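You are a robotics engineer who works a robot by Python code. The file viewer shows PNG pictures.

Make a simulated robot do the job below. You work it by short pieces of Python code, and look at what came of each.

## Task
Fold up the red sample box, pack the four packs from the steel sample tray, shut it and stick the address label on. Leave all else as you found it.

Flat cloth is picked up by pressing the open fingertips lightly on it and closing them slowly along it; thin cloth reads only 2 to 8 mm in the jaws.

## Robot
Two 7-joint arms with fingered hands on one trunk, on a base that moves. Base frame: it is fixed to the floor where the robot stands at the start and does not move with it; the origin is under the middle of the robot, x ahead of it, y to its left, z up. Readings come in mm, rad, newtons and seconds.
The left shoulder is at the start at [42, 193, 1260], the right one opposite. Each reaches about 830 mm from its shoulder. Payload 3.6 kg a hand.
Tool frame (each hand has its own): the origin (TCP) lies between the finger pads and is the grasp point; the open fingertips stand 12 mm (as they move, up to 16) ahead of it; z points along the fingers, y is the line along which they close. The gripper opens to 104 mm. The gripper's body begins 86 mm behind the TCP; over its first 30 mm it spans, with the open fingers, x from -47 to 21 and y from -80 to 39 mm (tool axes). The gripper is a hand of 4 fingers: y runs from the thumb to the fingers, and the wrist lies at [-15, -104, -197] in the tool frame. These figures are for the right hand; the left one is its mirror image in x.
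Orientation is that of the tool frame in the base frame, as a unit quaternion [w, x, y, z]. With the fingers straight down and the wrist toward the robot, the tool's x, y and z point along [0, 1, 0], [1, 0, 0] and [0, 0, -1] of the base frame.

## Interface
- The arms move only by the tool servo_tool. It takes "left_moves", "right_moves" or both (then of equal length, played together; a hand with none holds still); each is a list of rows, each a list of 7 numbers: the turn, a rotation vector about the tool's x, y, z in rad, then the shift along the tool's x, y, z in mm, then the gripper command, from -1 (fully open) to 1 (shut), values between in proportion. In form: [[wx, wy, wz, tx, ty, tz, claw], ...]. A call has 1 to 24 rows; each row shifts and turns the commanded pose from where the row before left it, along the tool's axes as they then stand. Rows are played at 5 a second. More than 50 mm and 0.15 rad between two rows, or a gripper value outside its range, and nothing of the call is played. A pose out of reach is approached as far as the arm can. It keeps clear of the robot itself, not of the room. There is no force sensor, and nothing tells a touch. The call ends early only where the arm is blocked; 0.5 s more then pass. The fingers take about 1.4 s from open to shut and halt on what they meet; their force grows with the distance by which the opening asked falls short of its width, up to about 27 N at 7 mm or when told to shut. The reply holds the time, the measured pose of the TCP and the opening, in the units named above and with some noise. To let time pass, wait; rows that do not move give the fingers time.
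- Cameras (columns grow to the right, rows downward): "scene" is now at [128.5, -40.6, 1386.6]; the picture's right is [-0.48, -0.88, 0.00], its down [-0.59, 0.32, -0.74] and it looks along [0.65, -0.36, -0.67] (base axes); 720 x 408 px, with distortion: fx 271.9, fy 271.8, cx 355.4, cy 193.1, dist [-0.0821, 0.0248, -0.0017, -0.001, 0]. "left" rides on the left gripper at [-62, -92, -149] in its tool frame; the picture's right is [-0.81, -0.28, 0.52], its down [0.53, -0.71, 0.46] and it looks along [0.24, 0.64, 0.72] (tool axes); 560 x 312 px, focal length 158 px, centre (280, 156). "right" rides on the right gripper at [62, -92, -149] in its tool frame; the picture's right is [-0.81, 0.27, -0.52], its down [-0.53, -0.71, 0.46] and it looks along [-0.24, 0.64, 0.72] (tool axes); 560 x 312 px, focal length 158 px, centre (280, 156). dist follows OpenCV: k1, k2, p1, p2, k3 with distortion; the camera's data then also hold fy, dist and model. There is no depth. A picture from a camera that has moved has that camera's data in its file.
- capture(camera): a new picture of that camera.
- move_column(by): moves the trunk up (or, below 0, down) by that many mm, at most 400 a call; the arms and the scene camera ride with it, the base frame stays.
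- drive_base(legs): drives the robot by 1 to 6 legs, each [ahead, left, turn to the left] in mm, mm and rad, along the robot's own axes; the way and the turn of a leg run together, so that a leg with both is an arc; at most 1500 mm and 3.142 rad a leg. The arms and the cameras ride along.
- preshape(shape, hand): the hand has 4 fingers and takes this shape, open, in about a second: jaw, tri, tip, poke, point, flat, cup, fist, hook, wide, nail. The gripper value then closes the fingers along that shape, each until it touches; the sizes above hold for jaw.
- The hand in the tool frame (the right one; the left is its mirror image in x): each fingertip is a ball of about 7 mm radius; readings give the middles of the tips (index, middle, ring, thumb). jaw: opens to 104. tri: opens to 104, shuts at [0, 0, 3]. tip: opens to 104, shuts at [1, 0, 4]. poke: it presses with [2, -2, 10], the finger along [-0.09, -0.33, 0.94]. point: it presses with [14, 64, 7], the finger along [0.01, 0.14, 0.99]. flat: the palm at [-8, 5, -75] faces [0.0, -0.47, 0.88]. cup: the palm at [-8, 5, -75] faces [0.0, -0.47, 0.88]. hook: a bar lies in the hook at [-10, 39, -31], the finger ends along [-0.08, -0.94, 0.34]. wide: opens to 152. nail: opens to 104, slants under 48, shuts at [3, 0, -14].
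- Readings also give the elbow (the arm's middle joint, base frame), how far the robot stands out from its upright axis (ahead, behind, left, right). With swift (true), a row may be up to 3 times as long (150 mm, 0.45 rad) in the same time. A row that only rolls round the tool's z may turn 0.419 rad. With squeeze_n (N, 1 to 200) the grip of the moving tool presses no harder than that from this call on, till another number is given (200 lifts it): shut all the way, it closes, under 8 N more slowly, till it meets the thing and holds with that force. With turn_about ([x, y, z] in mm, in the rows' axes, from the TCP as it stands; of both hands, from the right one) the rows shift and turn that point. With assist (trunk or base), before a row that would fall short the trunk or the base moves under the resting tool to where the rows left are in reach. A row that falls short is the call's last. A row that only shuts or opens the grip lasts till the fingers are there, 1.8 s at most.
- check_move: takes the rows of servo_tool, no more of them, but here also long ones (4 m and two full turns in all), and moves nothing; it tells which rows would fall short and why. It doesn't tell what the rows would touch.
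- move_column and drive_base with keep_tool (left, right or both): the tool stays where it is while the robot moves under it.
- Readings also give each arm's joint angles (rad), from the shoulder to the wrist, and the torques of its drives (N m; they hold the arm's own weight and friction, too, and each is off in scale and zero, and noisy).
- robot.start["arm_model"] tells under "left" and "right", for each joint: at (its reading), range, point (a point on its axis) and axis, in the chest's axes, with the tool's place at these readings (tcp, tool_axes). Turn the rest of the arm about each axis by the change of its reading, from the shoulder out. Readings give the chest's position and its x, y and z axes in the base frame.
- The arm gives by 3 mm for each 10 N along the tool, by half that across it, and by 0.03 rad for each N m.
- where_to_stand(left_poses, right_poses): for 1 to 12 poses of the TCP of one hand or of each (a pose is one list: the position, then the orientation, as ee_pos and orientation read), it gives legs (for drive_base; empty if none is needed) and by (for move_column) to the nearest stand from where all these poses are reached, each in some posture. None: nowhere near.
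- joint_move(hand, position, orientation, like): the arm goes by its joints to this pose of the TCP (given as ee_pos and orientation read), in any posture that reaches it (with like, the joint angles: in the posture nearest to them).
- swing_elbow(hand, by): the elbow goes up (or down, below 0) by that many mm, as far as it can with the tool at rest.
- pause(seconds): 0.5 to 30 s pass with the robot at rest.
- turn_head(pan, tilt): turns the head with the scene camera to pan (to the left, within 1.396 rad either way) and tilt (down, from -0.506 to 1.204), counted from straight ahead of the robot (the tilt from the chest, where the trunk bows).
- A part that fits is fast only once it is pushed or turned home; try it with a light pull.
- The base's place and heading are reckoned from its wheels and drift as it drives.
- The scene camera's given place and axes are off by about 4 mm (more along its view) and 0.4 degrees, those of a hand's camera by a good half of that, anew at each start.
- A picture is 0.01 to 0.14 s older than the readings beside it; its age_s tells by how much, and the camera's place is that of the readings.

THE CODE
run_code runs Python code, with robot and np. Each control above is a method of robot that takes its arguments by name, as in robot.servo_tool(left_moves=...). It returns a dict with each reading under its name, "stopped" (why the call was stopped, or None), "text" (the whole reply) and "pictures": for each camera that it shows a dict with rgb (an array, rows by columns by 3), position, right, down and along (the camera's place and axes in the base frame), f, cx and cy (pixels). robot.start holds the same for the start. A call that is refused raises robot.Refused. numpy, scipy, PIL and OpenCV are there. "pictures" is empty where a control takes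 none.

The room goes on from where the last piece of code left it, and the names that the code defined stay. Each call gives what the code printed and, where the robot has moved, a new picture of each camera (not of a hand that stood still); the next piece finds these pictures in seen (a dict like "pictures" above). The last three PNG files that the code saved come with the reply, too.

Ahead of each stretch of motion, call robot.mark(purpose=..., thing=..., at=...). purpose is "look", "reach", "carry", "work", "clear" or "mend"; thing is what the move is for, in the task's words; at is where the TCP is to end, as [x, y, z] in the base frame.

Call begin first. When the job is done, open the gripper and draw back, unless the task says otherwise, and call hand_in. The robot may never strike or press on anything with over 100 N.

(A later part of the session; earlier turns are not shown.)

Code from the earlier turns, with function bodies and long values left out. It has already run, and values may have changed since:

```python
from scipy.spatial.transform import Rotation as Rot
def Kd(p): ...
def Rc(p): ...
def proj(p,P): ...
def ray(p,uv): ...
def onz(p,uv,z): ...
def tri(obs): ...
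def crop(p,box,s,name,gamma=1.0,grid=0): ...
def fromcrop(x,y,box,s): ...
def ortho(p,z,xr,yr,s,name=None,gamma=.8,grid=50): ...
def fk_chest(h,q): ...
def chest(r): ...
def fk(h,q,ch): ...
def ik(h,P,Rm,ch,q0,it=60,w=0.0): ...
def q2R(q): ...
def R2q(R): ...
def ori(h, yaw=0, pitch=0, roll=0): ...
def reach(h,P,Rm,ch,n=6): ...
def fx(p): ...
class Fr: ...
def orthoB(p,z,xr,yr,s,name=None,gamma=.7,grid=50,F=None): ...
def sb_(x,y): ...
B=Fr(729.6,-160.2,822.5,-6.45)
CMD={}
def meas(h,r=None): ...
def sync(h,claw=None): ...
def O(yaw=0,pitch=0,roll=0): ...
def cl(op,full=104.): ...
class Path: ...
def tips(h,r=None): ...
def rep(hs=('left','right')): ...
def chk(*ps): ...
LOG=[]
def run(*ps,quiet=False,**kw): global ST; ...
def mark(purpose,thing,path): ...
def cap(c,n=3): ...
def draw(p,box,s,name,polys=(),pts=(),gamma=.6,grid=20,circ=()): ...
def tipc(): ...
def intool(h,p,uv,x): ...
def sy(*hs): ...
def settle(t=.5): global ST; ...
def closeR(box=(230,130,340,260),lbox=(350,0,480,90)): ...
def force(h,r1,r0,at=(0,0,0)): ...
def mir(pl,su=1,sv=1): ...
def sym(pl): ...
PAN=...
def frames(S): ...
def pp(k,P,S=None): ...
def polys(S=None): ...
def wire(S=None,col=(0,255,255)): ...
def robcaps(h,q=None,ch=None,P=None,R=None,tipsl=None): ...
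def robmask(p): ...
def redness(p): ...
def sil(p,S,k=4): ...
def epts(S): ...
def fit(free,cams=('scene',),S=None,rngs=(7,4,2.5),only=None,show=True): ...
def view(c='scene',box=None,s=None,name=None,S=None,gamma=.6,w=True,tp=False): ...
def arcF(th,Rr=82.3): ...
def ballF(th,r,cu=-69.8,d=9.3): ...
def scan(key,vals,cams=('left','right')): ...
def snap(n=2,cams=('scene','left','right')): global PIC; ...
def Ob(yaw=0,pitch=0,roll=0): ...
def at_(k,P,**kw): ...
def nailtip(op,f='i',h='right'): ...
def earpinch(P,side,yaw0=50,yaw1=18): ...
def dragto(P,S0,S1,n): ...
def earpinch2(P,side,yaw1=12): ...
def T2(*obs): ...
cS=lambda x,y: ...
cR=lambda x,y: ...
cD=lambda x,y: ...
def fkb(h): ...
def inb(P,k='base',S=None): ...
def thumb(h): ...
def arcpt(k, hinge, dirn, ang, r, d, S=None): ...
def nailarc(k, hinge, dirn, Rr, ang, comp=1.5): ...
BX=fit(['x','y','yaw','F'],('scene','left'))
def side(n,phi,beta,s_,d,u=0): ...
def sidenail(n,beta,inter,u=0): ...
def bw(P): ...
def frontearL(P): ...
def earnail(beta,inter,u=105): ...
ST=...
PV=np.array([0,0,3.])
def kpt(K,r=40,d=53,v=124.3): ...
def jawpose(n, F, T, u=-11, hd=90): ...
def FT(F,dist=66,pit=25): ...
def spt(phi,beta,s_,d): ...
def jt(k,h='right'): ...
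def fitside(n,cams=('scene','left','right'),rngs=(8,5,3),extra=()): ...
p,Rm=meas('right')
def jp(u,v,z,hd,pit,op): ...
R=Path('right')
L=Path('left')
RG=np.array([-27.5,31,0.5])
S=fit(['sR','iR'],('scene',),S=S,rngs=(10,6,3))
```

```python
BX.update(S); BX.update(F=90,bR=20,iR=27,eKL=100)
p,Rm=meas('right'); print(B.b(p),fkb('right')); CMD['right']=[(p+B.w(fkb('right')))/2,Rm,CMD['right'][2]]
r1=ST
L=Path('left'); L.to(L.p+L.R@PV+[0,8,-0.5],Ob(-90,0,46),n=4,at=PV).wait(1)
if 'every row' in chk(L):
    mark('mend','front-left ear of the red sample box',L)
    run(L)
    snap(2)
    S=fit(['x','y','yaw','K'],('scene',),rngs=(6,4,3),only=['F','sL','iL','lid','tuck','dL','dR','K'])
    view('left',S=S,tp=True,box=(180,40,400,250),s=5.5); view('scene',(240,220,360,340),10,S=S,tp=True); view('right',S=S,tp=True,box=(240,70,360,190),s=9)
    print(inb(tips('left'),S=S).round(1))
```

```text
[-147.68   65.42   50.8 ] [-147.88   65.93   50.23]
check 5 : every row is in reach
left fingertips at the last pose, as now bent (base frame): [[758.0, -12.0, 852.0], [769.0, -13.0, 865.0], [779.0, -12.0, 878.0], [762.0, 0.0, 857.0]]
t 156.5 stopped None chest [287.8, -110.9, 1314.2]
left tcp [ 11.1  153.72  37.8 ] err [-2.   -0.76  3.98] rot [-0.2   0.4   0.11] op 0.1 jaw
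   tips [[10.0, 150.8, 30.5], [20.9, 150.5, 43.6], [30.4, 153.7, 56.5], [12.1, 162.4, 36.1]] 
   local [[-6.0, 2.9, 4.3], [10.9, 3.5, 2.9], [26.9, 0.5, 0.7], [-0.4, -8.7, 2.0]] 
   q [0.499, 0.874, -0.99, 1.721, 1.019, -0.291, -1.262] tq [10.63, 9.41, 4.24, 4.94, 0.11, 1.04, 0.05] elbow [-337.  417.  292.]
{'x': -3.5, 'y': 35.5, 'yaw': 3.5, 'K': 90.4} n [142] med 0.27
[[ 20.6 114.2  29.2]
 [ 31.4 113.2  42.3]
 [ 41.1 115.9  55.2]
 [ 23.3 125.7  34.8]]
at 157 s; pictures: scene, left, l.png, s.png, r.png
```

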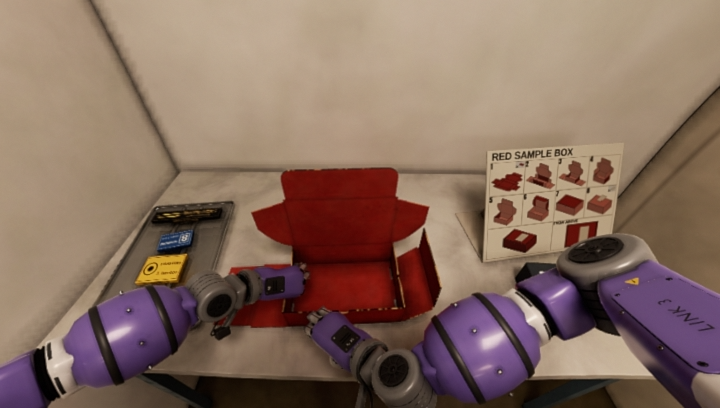

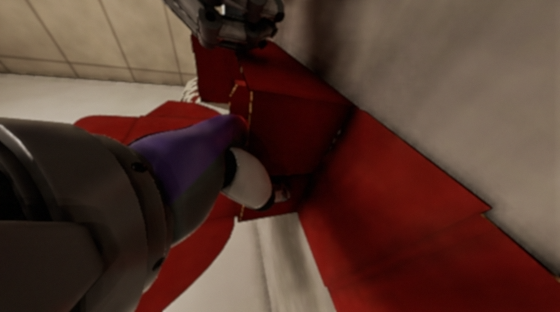

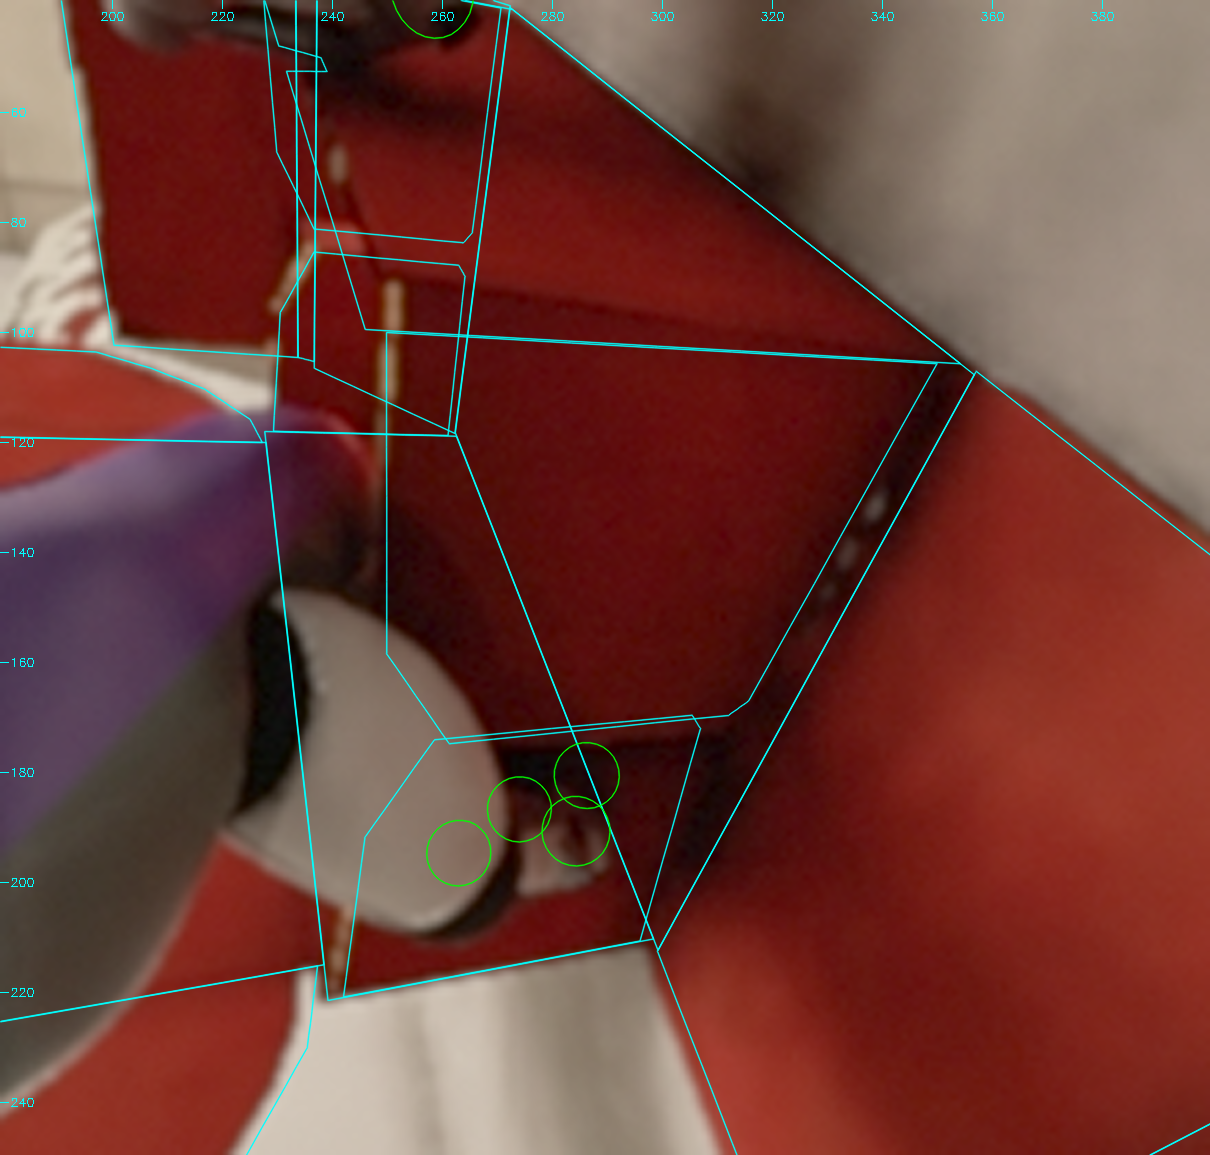

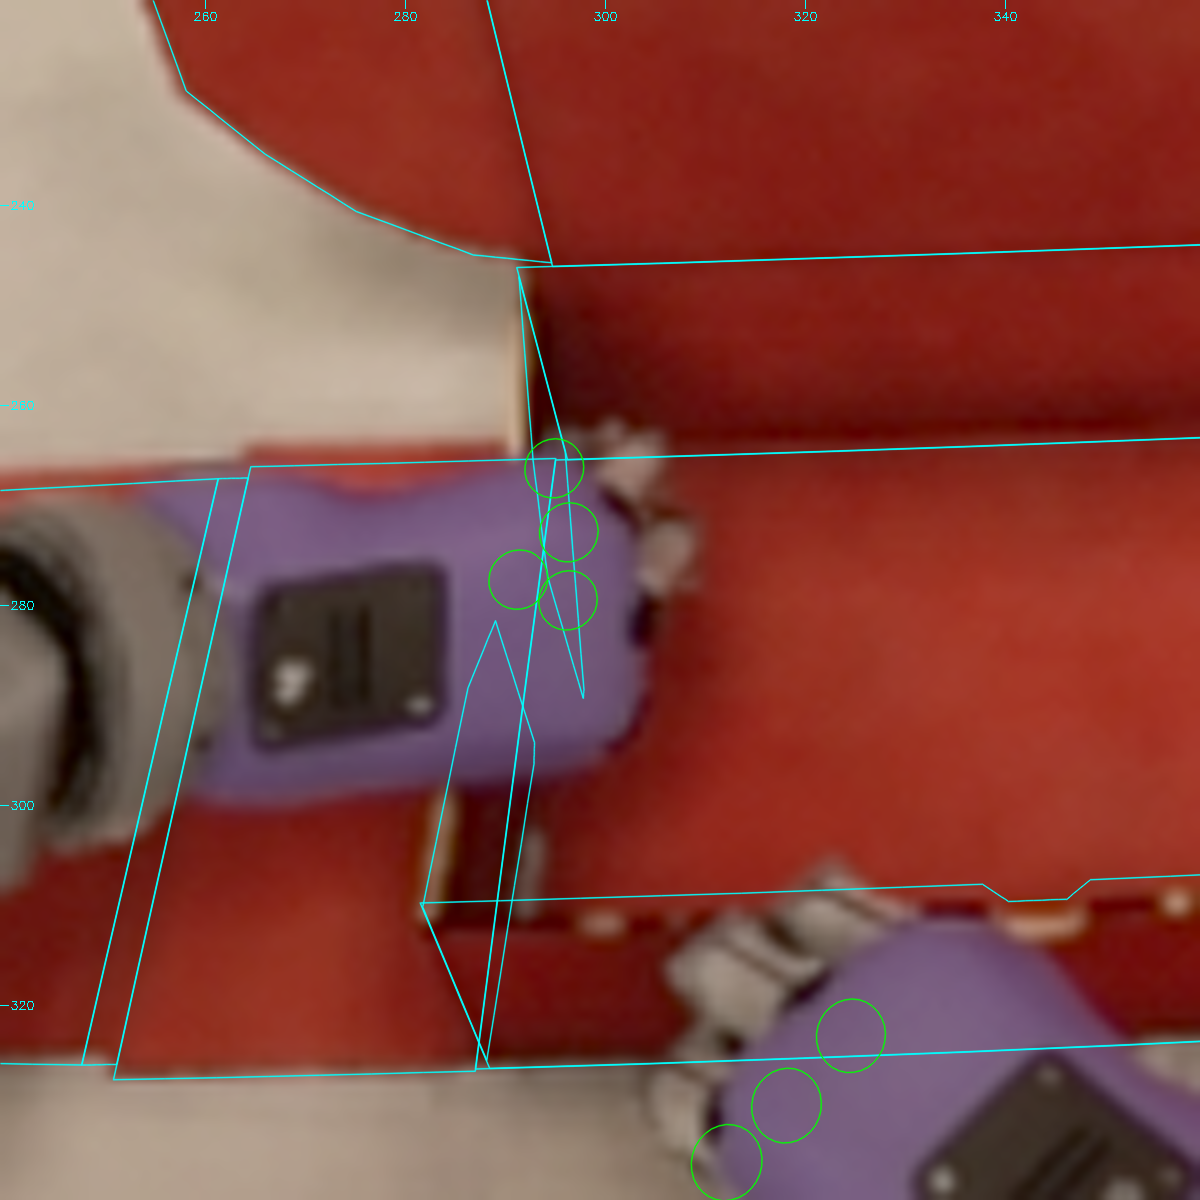

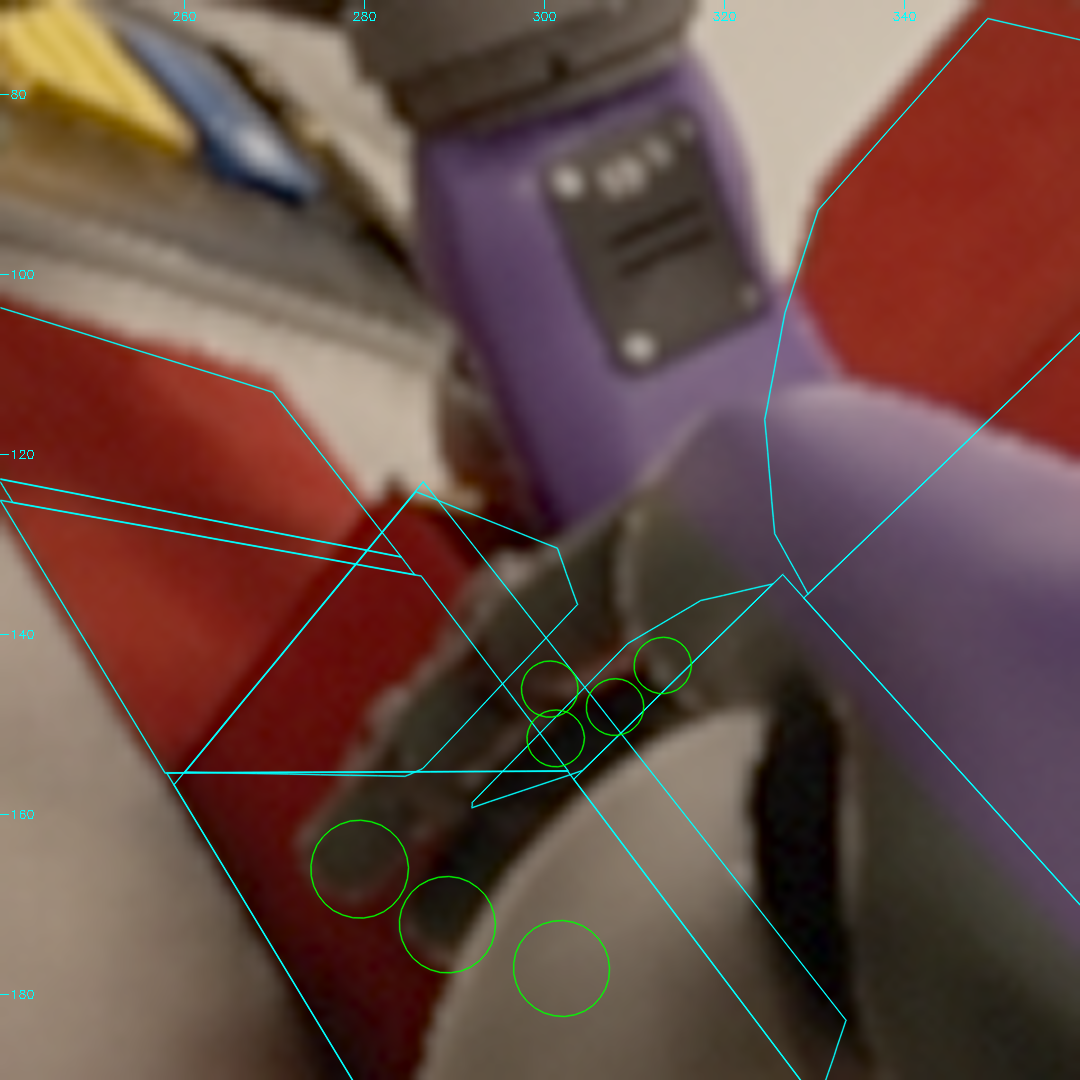

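```python
BX.update(S); BX.update(F=87)
MF=np.array([-11,31,4.])
L=Path('left'); L.to(L.p+L.R@PV+[0,0,2],Ob(-90,0,48.5),n=2,at=PV)
R=Path('right'); R.wait(2)
R.to(bw((-126,28,62)),Ob(47,20),at=MF,n=1).to(bw((-138,-105,82)),Ob(58,20),at=MF,n=4).to(bw((-120,-205,92)),Ob(70,21),at=MF,n=3).to(bw((-62,-228,98)),Ob(78,22),at=MF,n=2).to(bw((0,-218,100)),Ob(84,24),cl(51),at=MF,n=2)
R.smooth(1,3)
for kk in R.k: print(np.round(jt(kk)).tolist())
if 'every row' in chk(L,R):
    mark('reach','right side wall of the red sample box',R)
    run(L,R)
    snap(2)
    S=fit(['x','y','yaw','K','F'],('scene','right'),rngs=(6,4,3),only=['F','eFL','eFR','sL','iL','lid','tuck','dL','dR','K'])
    view('left',S=S,tp=True,box=(180,0,400,250),s=4.5); view('scene',(210,150,480,360),5,S=S,tp=True); view('right',S=S,tp=True)
    print(inb(tips('left'),S=S).round(1))
```

```text
[[-113.0, 52.0, 56.0], [-163.0, 19.0, 37.0]]
[[-113.0, 52.0, 56.0], [-163.0, 19.0, 37.0]]
[[-126.0, 28.0, 62.0], [-174.0, -7.0, 42.0]]
[[-129.0, -6.0, 67.0], [-175.0, -43.0, 47.0]]
[[-132.0, -39.0, 72.0], [-176.0, -78.0, 52.0]]
[[-135.0, -72.0, 77.0], [-178.0, -114.0, 57.0]]
[[-136.0, -106.0, 81.0], [-176.0, -149.0, 62.0]]
[[-132.0, -139.0, 85.0], [-169.0, -185.0, 65.0]]
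[[-126.0, -172.0, 88.0], [-160.0, -221.0, 68.0]]
[[-114.0, -200.0, 92.0], [-145.0, -251.0, 71.0]]
[[-91.0, -217.0, 95.0], [-118.0, -269.0, 74.0]]
[[-62.0, -224.0, 97.0], [-84.0, -278.0, 76.0]]
[[-31.0, -223.0, 99.0], [-51.0, -279.0, 76.0]]
[[0.0, -217.0, 101.0], [-17.0, -276.0, 75.0]]
check 14 : every row is in reach
left fingertips at the last pose, as now bent (base frame): [[758.0, -12.0, 854.0], [769.0, -12.0, 867.0], [778.0, -11.0, 880.0], [762.0, 0.0, 859.0]]
right fingertips at the last pose, as now bent (base frame): [[704.0, -342.0, 925.0], [720.0, -345.0, 924.0], [736.0, -348.0, 929.0], [701.0, -399.0, 900.0]]
t 160.3 stopped None chest [289.2, -110.3, 1314.3]
left tcp [ 13.35 154.28  39.3 ] err [ 0.34 -0.11  3.58] rot [-0.1   0.34 -0.01] op 0.1 jaw
   tips [[12.7, 151.3, 32.0], [23.0, 151.4, 45.5], [31.8, 154.9, 58.9], [14.0, 163.0, 37.7]] 
   local [[-6.0, 2.9, 4.3], [10.9, 3.5, 2.9], [26.9, 0.5, 0.7], [-0.4, -8.7, 2.0]] 
   q [0.393, 0.833, -0.869, 1.745, 0.846, -0.304, -1.178] tq [10.16, 9.73, 4.1, 4.99, 0.06, 1.03, 0.06] elbow [-353.  411.  277.]
right tcp [   0.32 -212.91   90.7 ] err [ 2.63 -1.43 -1.65] rot [-0.06  0.28  0.42] op 49.9 jaw
   tips [[-4.6, -181.6, 99.5], [12.5, -183.1, 100.0], [29.1, -183.1, 103.7], [-0.8, -241.4, 75.2]] 
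   local [[6.1, 32.0, 4.6], [-11.1, 31.4, 3.7], [-27.6, 33.5, 0.5], [0.0, -32.3, 2.6]] 
   q [0.824, 0.864, -0.958, 1.129, 2.258, -1.236, -1.747] tq [8.4, 9.36, 4.03, 3.56, 0.77, -0.13, 0.18] elbow [-262. -410.  329.]
{'x': -1.1, 'y': 38.2, 'yaw': 4.5, 'K': 91.0, 'F': 77.7} n [156, 84] med 0.3
[[ 22.7 111.6  30.7]
 [ 32.9 110.9  44.2]
 [ 42.  113.8  57.6]
 [ 24.9 123.2  36.4]]
at 160 s; pictures: scene, right, l.png, s.png, r.png
```

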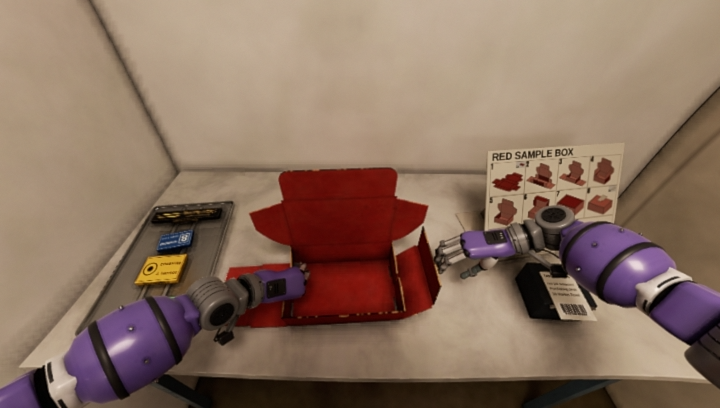

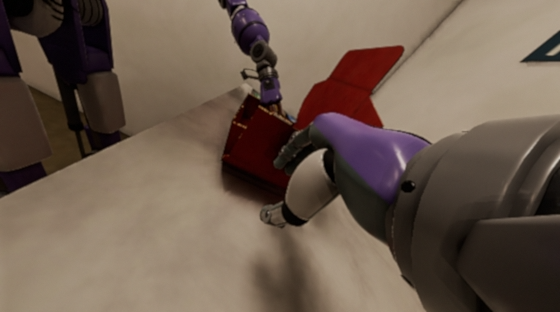

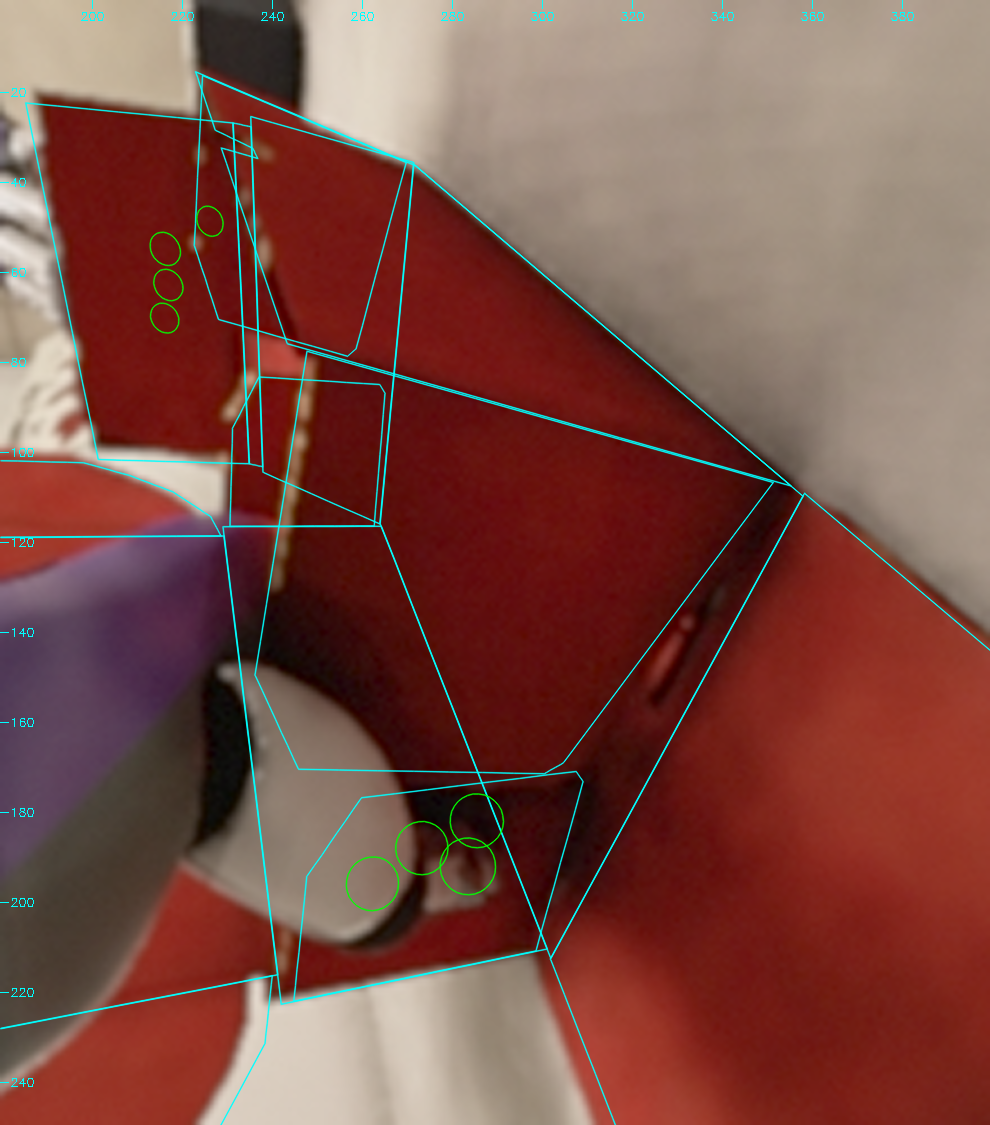

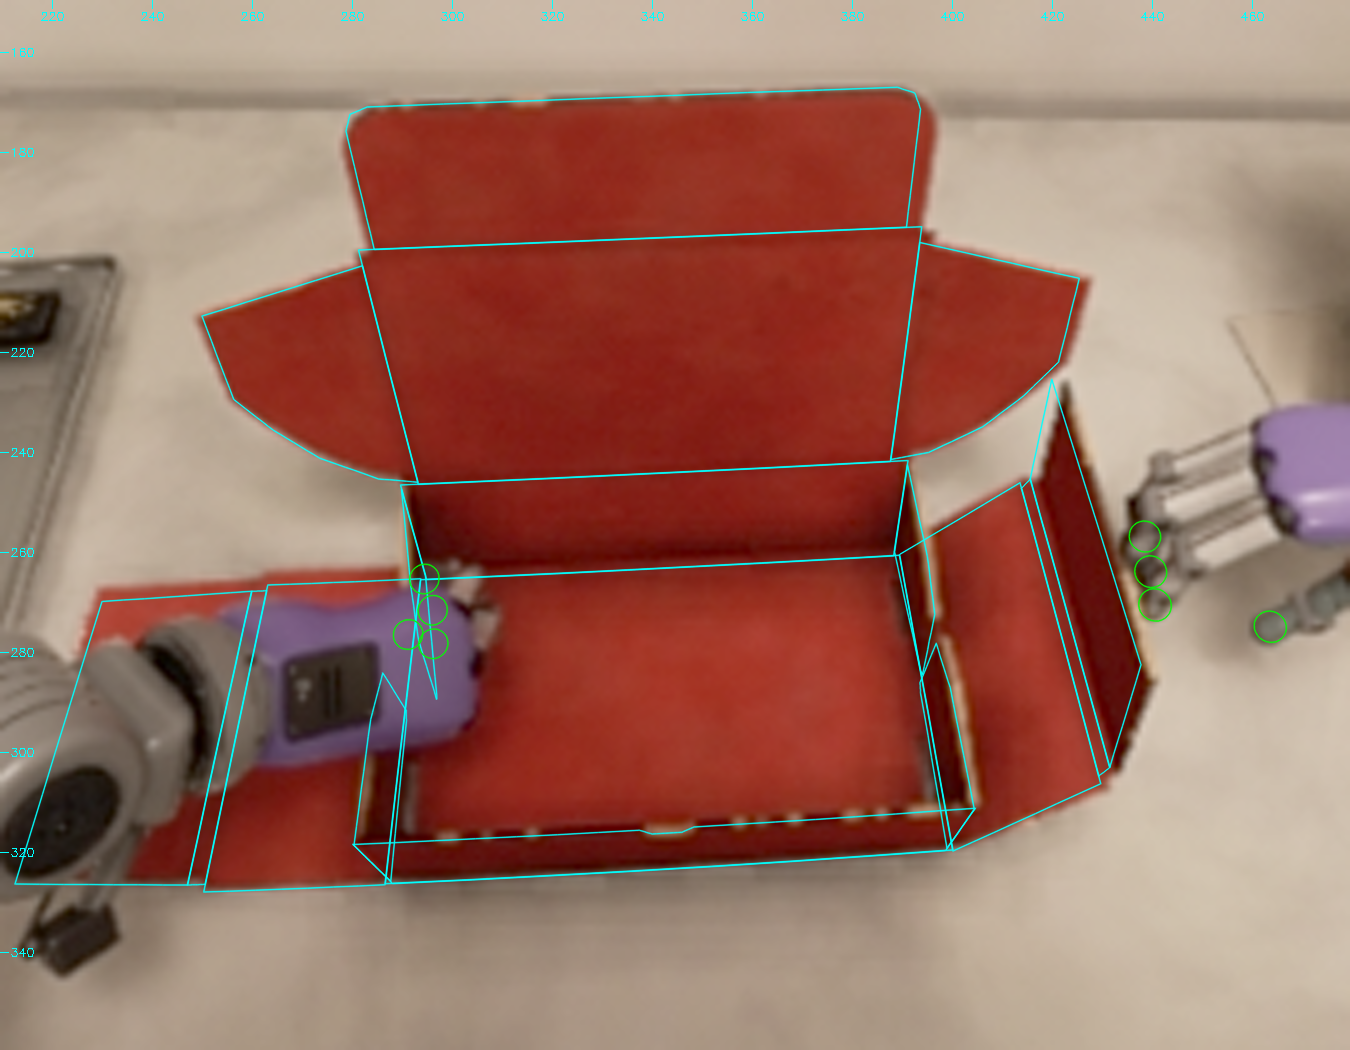

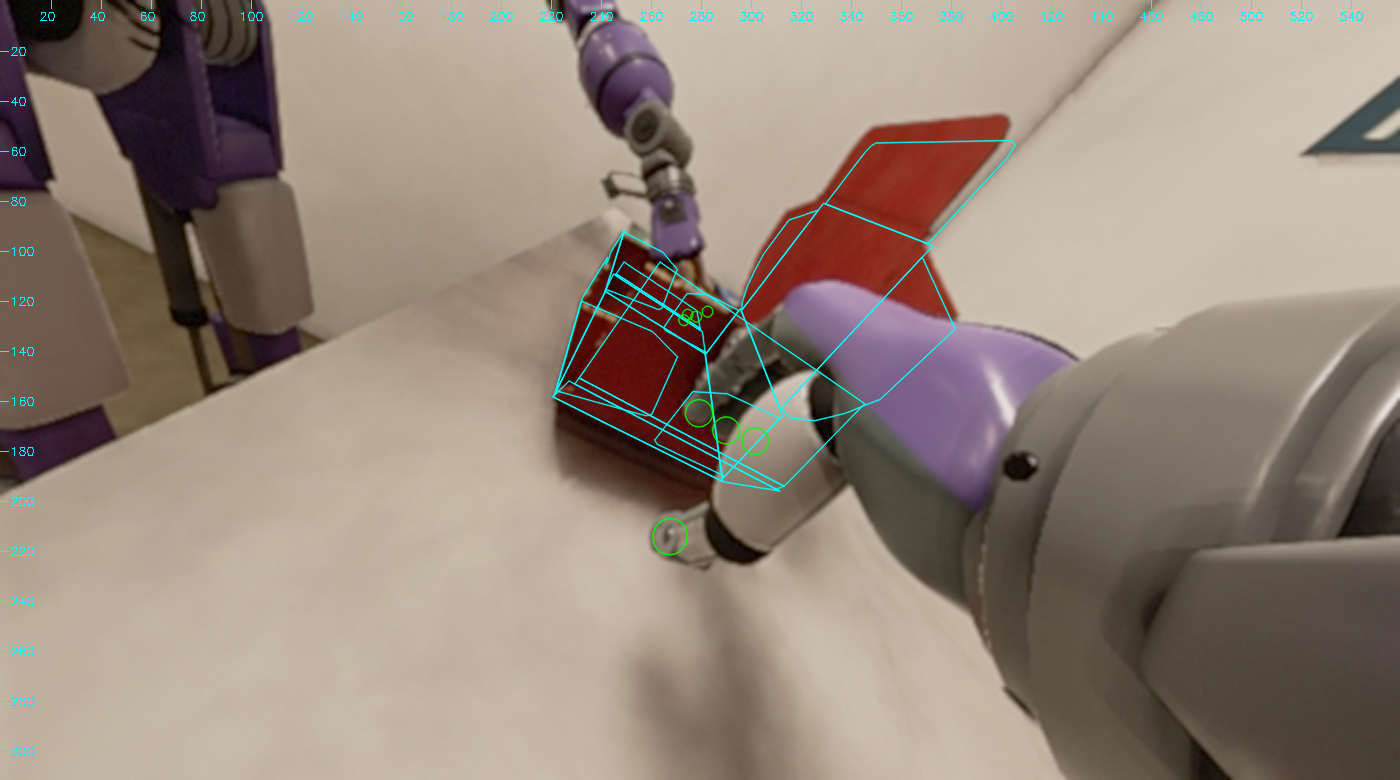

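```python
def frames(S):
    Rz=Rot.from_euler('z',S['yaw'],degrees=True).as_matrix()
    Rt=Rot.from_euler('yx',[-S.get('px',0),S.get('py',0)],degrees=True).as_matrix()   # px: rear up, py: left up
    c=np.array([-81.,-128.5,0])
    T={'base':(Rz@Rt,np.array([S['x'],S['y'],S['z']])+Rz@(c-Rt@c))}
    for k,(par,pt,ax,pl) in PAN.items():
        if par is None: continue
        Rp,tp=T[par]; Ri=Rot.from_rotvec(np.radians(S[k])*np.r_[ax,0]).as_matrix(); c=np.r_[pt,0.]
        T[k]=(Rp@Ri,Rp@(c-Ri@c)+tp)
    return T
BX.update(S); BX.update(px=1.,py=0.,F=79)
snap(3)
S=fit(['x','y','yaw','K','F','px','py','sR','iR','lid'],('scene','left','right'),rngs=(6,4,3,2))
S1_=fit(['x','y','yaw','K','px','py','sR','iR','lid'],('scene',),S=S,rngs=(4,3,2))
view('left',S=S,tp=True,box=(180,0,400,250),s=4.5); view('scene',(210,150,480,360),5,S=S,tp=True)
for i in (-12,-10,-8,-6,-4,-3,-2,-1): 
    r=LOG[i]; print(r['time'],r['left_joint torques'],np.round(B.b(r['left_ee_pos']),1))
```

```text
{'x': -1.4, 'y': 36.4, 'yaw': 4.9, 'K': 90.8, 'F': 80.6, 'px': 2.8, 'py': 0.2, 'sR': 42.8, 'iR': 29.6, 'lid': -0.4} n [277, 163, 161] med 0.35
{'x': -0.8, 'y': 37.0, 'yaw': 4.6, 'K': 91.4, 'px': 3.8, 'py': 0.3, 'sR': 44.0, 'iR': 28.0, 'lid': -2.0} n [288] med 0.21
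132.3 [13.73, 1.29, 4.06, 8.76, 2.61, 0.12, 0.4] [ 29.6 134.5  67.5]
136.9 [1.53, 7.28, 0.65, 2.25, 1.36, -1.23, 0.61] [-40.1 126.   51.3]
140.3 [11.41, 9.3, 4.19, 1.21, -0.84, 0.39, 0.17] [ 16.4 124.5  35.4]
147.6 [10.04, 7.12, 3.98, 3.59, 0.3, 0.13, 0.15] [ 16.2 131.1  37.2]
150.2 [11.29, 4.28, 4.38, 5.81, 0.83, 0.66, 0.16] [ 16.6 135.5  36.9]
155.3 [11.04, 7.8, 4.67, 4.45, 0.18, 0.7, 0.09] [ 11.9 144.8  39.3]
156.5 [10.63, 9.41, 4.24, 4.94, 0.11, 1.04, 0.05] [ 11.1 153.7  37.8]
160.3 [10.16, 9.73, 4.1, 4.99, 0.06, 1.03, 0.06] [ 13.4 154.3  39.3]
at 160 s; pictures: l.png, s.png
```

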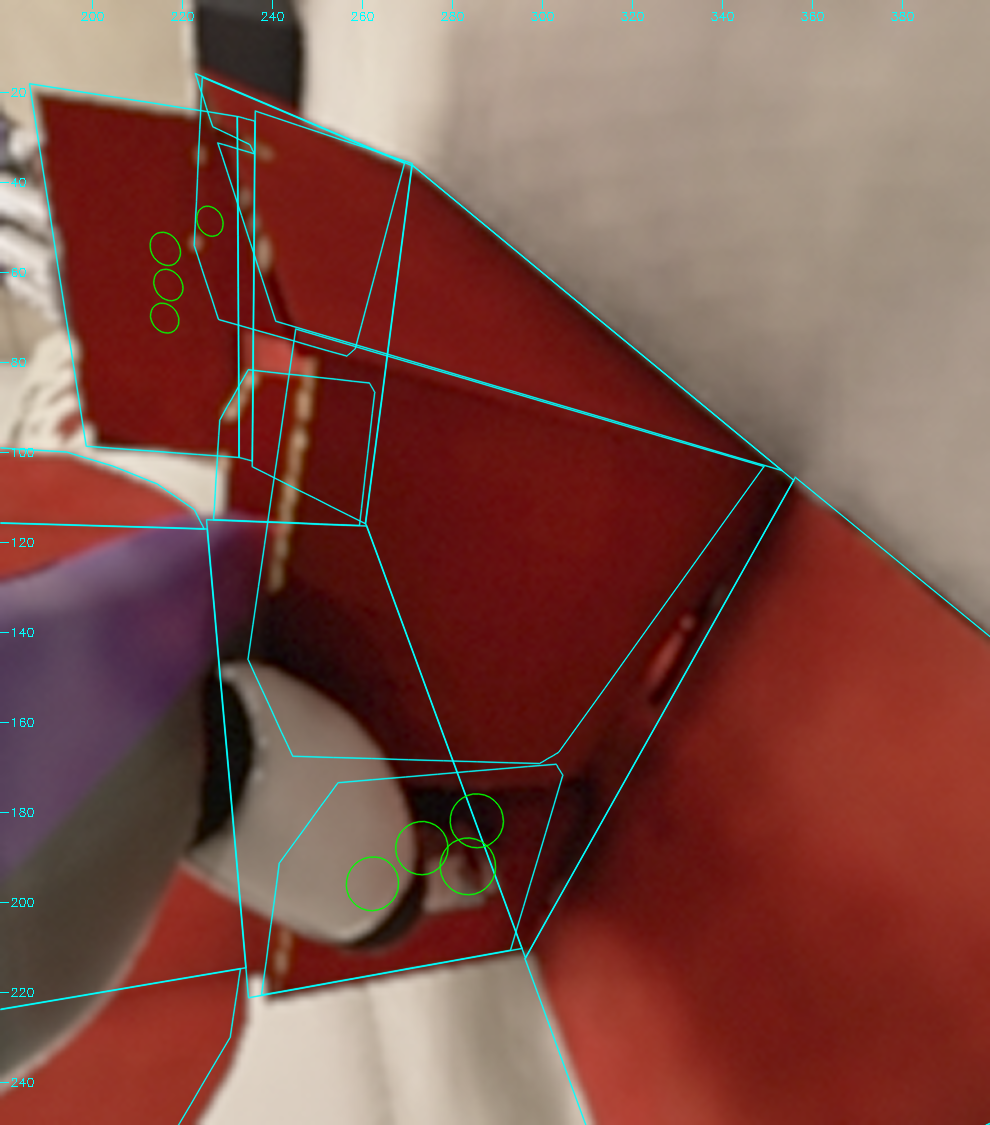

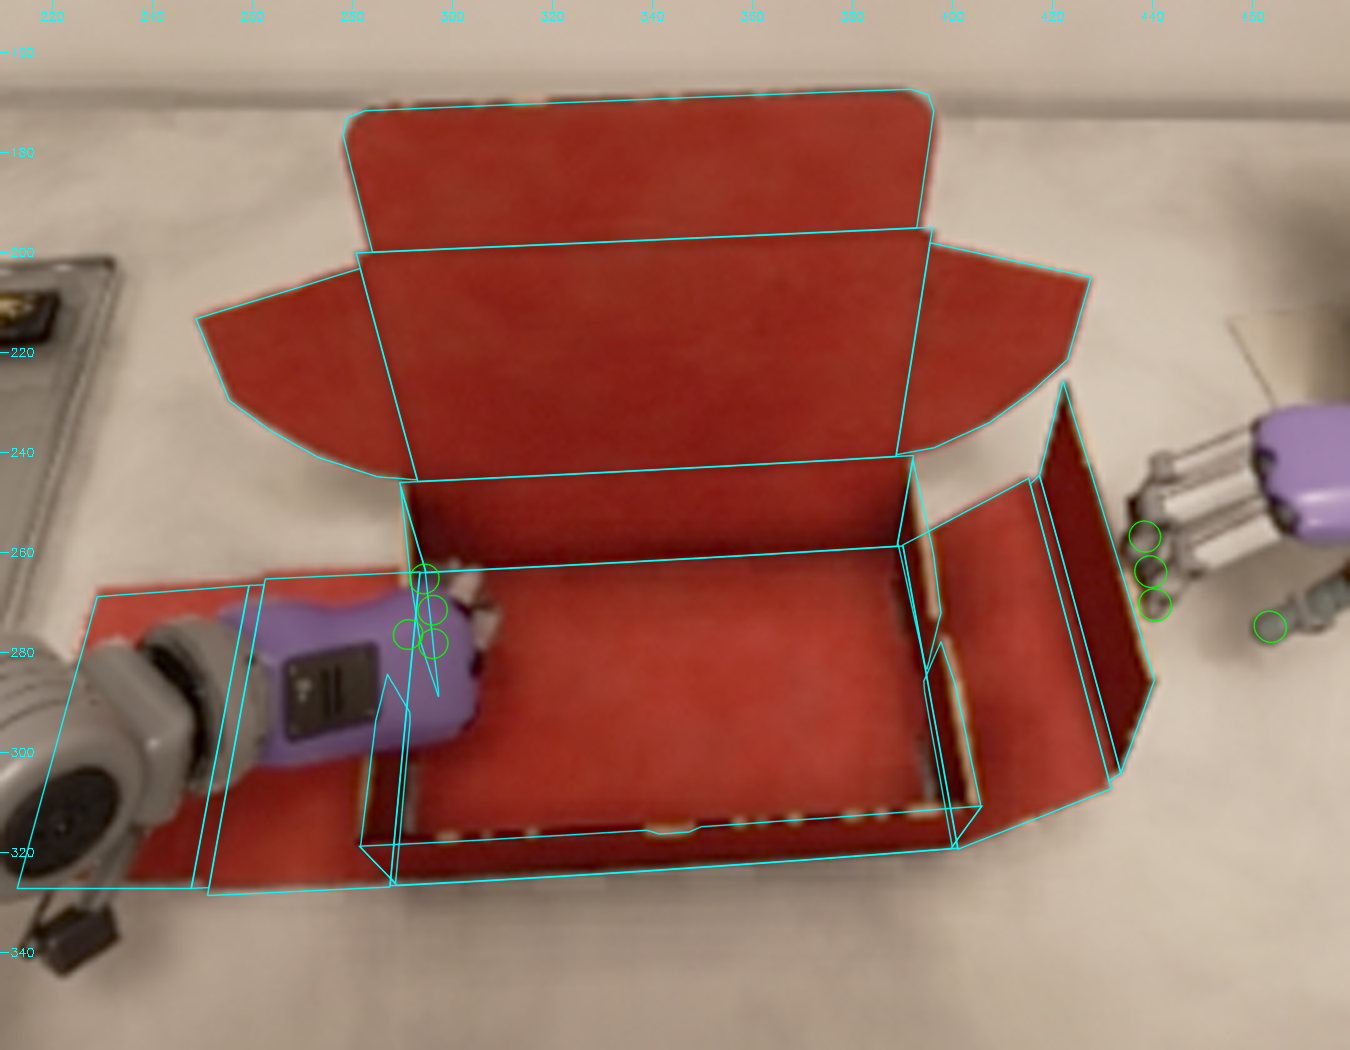

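```python
BX.update(S); print(inb(tips('left'),'K').round(1))
L=Path('left'); L.to(L.p+L.R@PV+[2,0,-4],Ob(-90,0,49.5),n=3,at=PV).wait(3)
mark('mend','front-left ear of the red sample box',L)
run(L,squeeze_n=13)
snap(3); BX.update(px=1.,lid=0)
S=fit(['x','y','yaw','K','F','px','sR','iR'],('scene','left','right'),rngs=(6,4,3,2))
S1_=fit(['x','y','yaw','K','px','sR','iR'],('scene',),S=S,rngs=(4,3,2))
view('left',S=S,tp=True,box=(180,0,400,250),s=4.5); view('scene',(210,150,480,360),5,S=S,tp=True)
print(inb(tips('left'),'K',S).round(1))
```

```text
[[106.4 113.4  55.4]
 [119.3 112.6  44.3]
 [132.1 115.4  34.4]
 [111.9 125.   52.7]]
t 161.8 stopped None chest [288.9, -110.5, 1314.3]
left tcp [ 14.12 152.85  34.9 ] err [-0.87 -1.48  3.22] rot [-0.1   0.05  0.07] op 0.1 jaw
   tips [[13.7, 151.2, 27.1], [23.4, 151.7, 42.2], [31.4, 153.1, 56.5], [15.9, 164.8, 32.9]] 
   local [[-6.3, 1.6, 4.6], [11.5, 2.0, 2.2], [27.6, 1.3, -1.0], [0.3, -11.8, 3.4]] 
   q [0.346, 0.798, -0.817, 1.735, 0.773, -0.3, -1.155] tq [8.49, 8.26, 3.35, 4.77, 0.15, 0.44, 0.21] elbow [-359.  403.  269.]
{'x': 0.1, 'y': 36.8, 'yaw': 4.7, 'K': 89.7, 'F': 78.5, 'px': 0.7, 'sR': 42.4, 'iR': 29.6} n [291, 171, 156] med 0.29
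{'x': -0.3, 'y': 36.8, 'yaw': 4.4, 'K': 89.1, 'px': 1.5, 'sR': 44.1, 'iR': 27.7} n [297] med 0.22
[[104.5 113.   58. ]
 [119.5 112.7  48.1]
 [133.7 113.5  40. ]
 [110.2 126.4  54.6]]
at 162 s; pictures: scene, left, l.png, s.png
```

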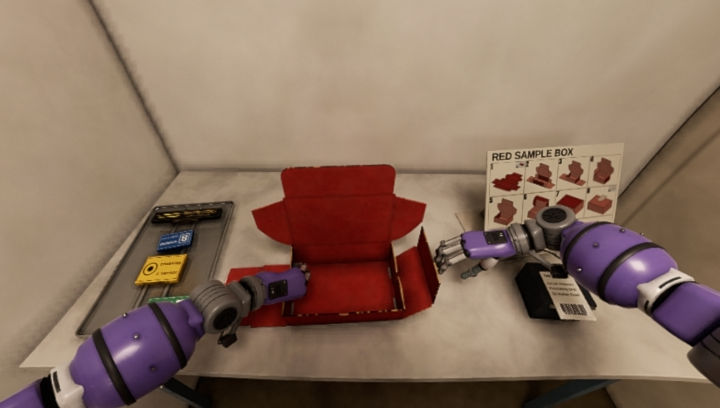

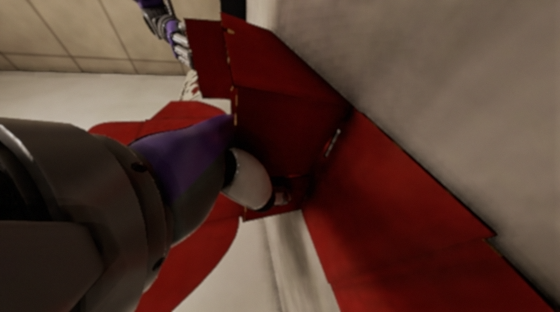

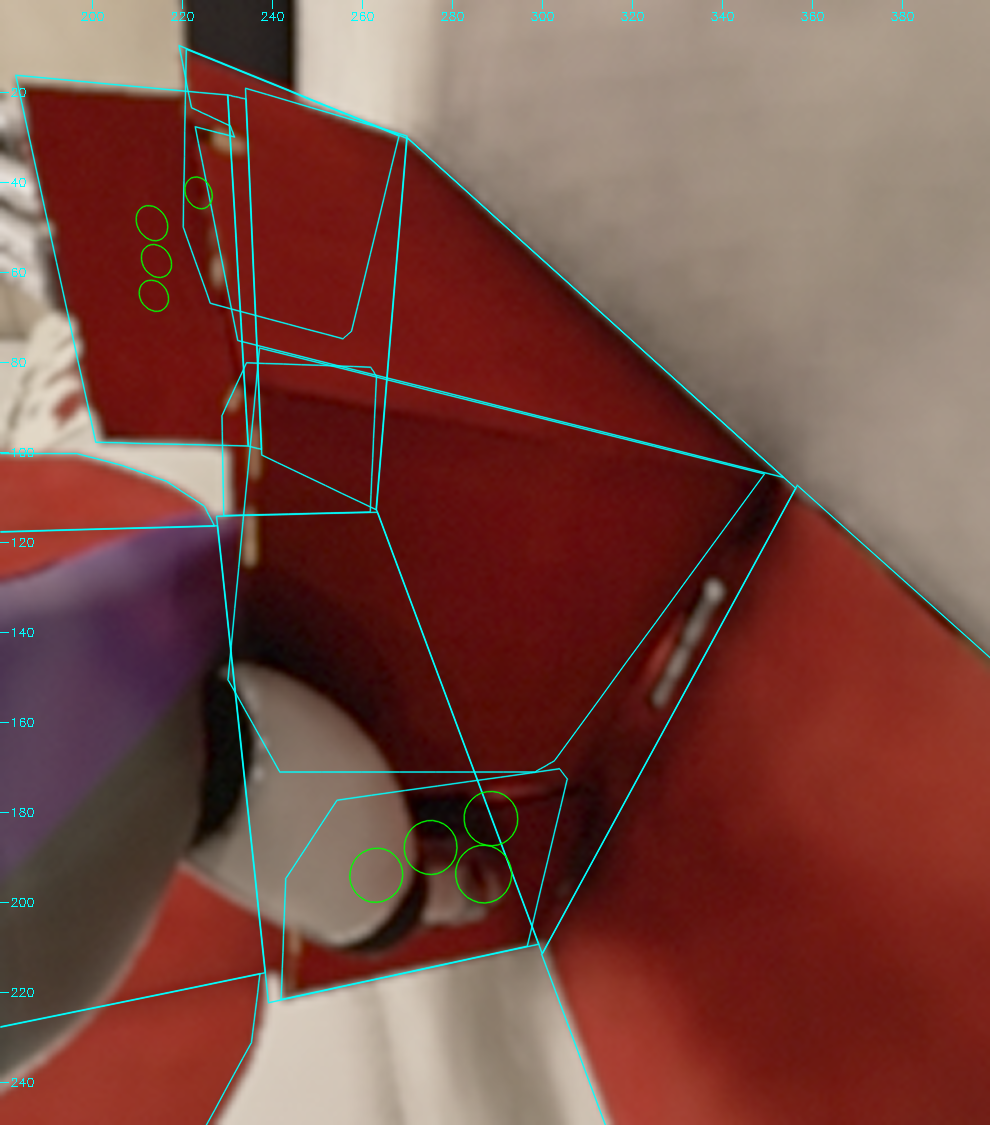

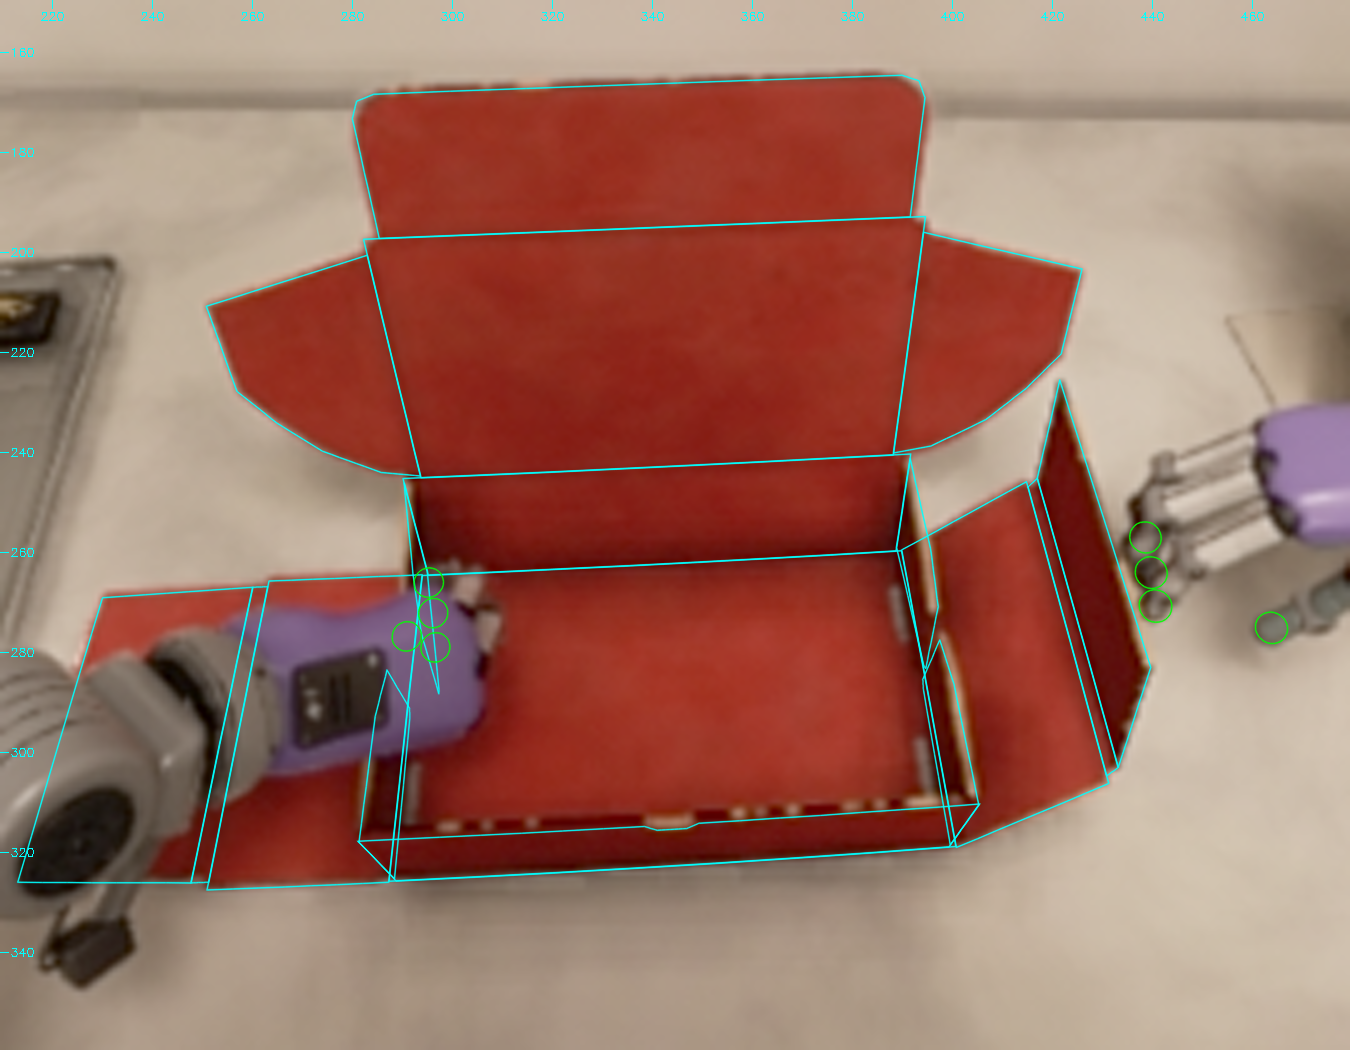

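```python
BX.update(S); BX.update(px=0,K=89,F=81)
r1=ST; PL=PIC['left']; PS=PIC['scene']
L=Path('left'); L.to(L.p+L.R@PV+[0,0,0.5],Ob(-90,0,55),n=3,at=PV).wait(2)
mark('mend','front-left ear of the red sample box',L)
run(L)
print(force('left',ST,r1))
snap(3)
S=fit(['x','y','yaw','K','px','sR','iR'],('scene',),rngs=(4,3,2))
view('left',S=S,tp=True,box=(180,0,400,250),s=4.5); view('scene',(260,260,420,340),8,S=S,tp=True)
print(inb(tips('left'),'K',S).round(1))
```

```text
t 162.9 stopped None chest [289.0, -110.5, 1314.4]
left tcp [ 15.04 152.76  37.3 ] err [ 0.23 -1.57  5.35] rot [-0.03  1.1   0.4 ] op 0.1 jaw
   tips [[15.2, 151.2, 29.5], [24.2, 151.7, 43.7], [31.5, 153.7, 59.8], [16.9, 164.8, 35.6]] 
   local [[-6.3, 1.6, 4.6], [10.5, 1.9, 3.5], [27.9, 0.5, 0.0], [0.3, -11.8, 3.4]] 
   q [0.288, 0.773, -0.773, 1.735, 0.689, -0.244, -1.173] tq [4.9, 9.33, 1.88, 3.42, 0.05, -0.36, 0.14] elbow [-371.  398.  259.]
(array([ 4.04, -2.44,  1.48]), array([-1.13, -0.27, -0.26, -0.07, -0.21,  0.07, -0.18]))
{'x': -0.4, 'y': 36.9, 'yaw': 4.4, 'K': 87.3, 'px': 1.5, 'sR': 44.0, 'iR': 27.7} n [304] med 0.22
[[103.  112.9  57.1]
 [117.4 112.7  48.4]
 [133.6 114.2  41.3]
 [109.  126.3  54.5]]
at 163 s; pictures: scene, left, l.png, s.png
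```

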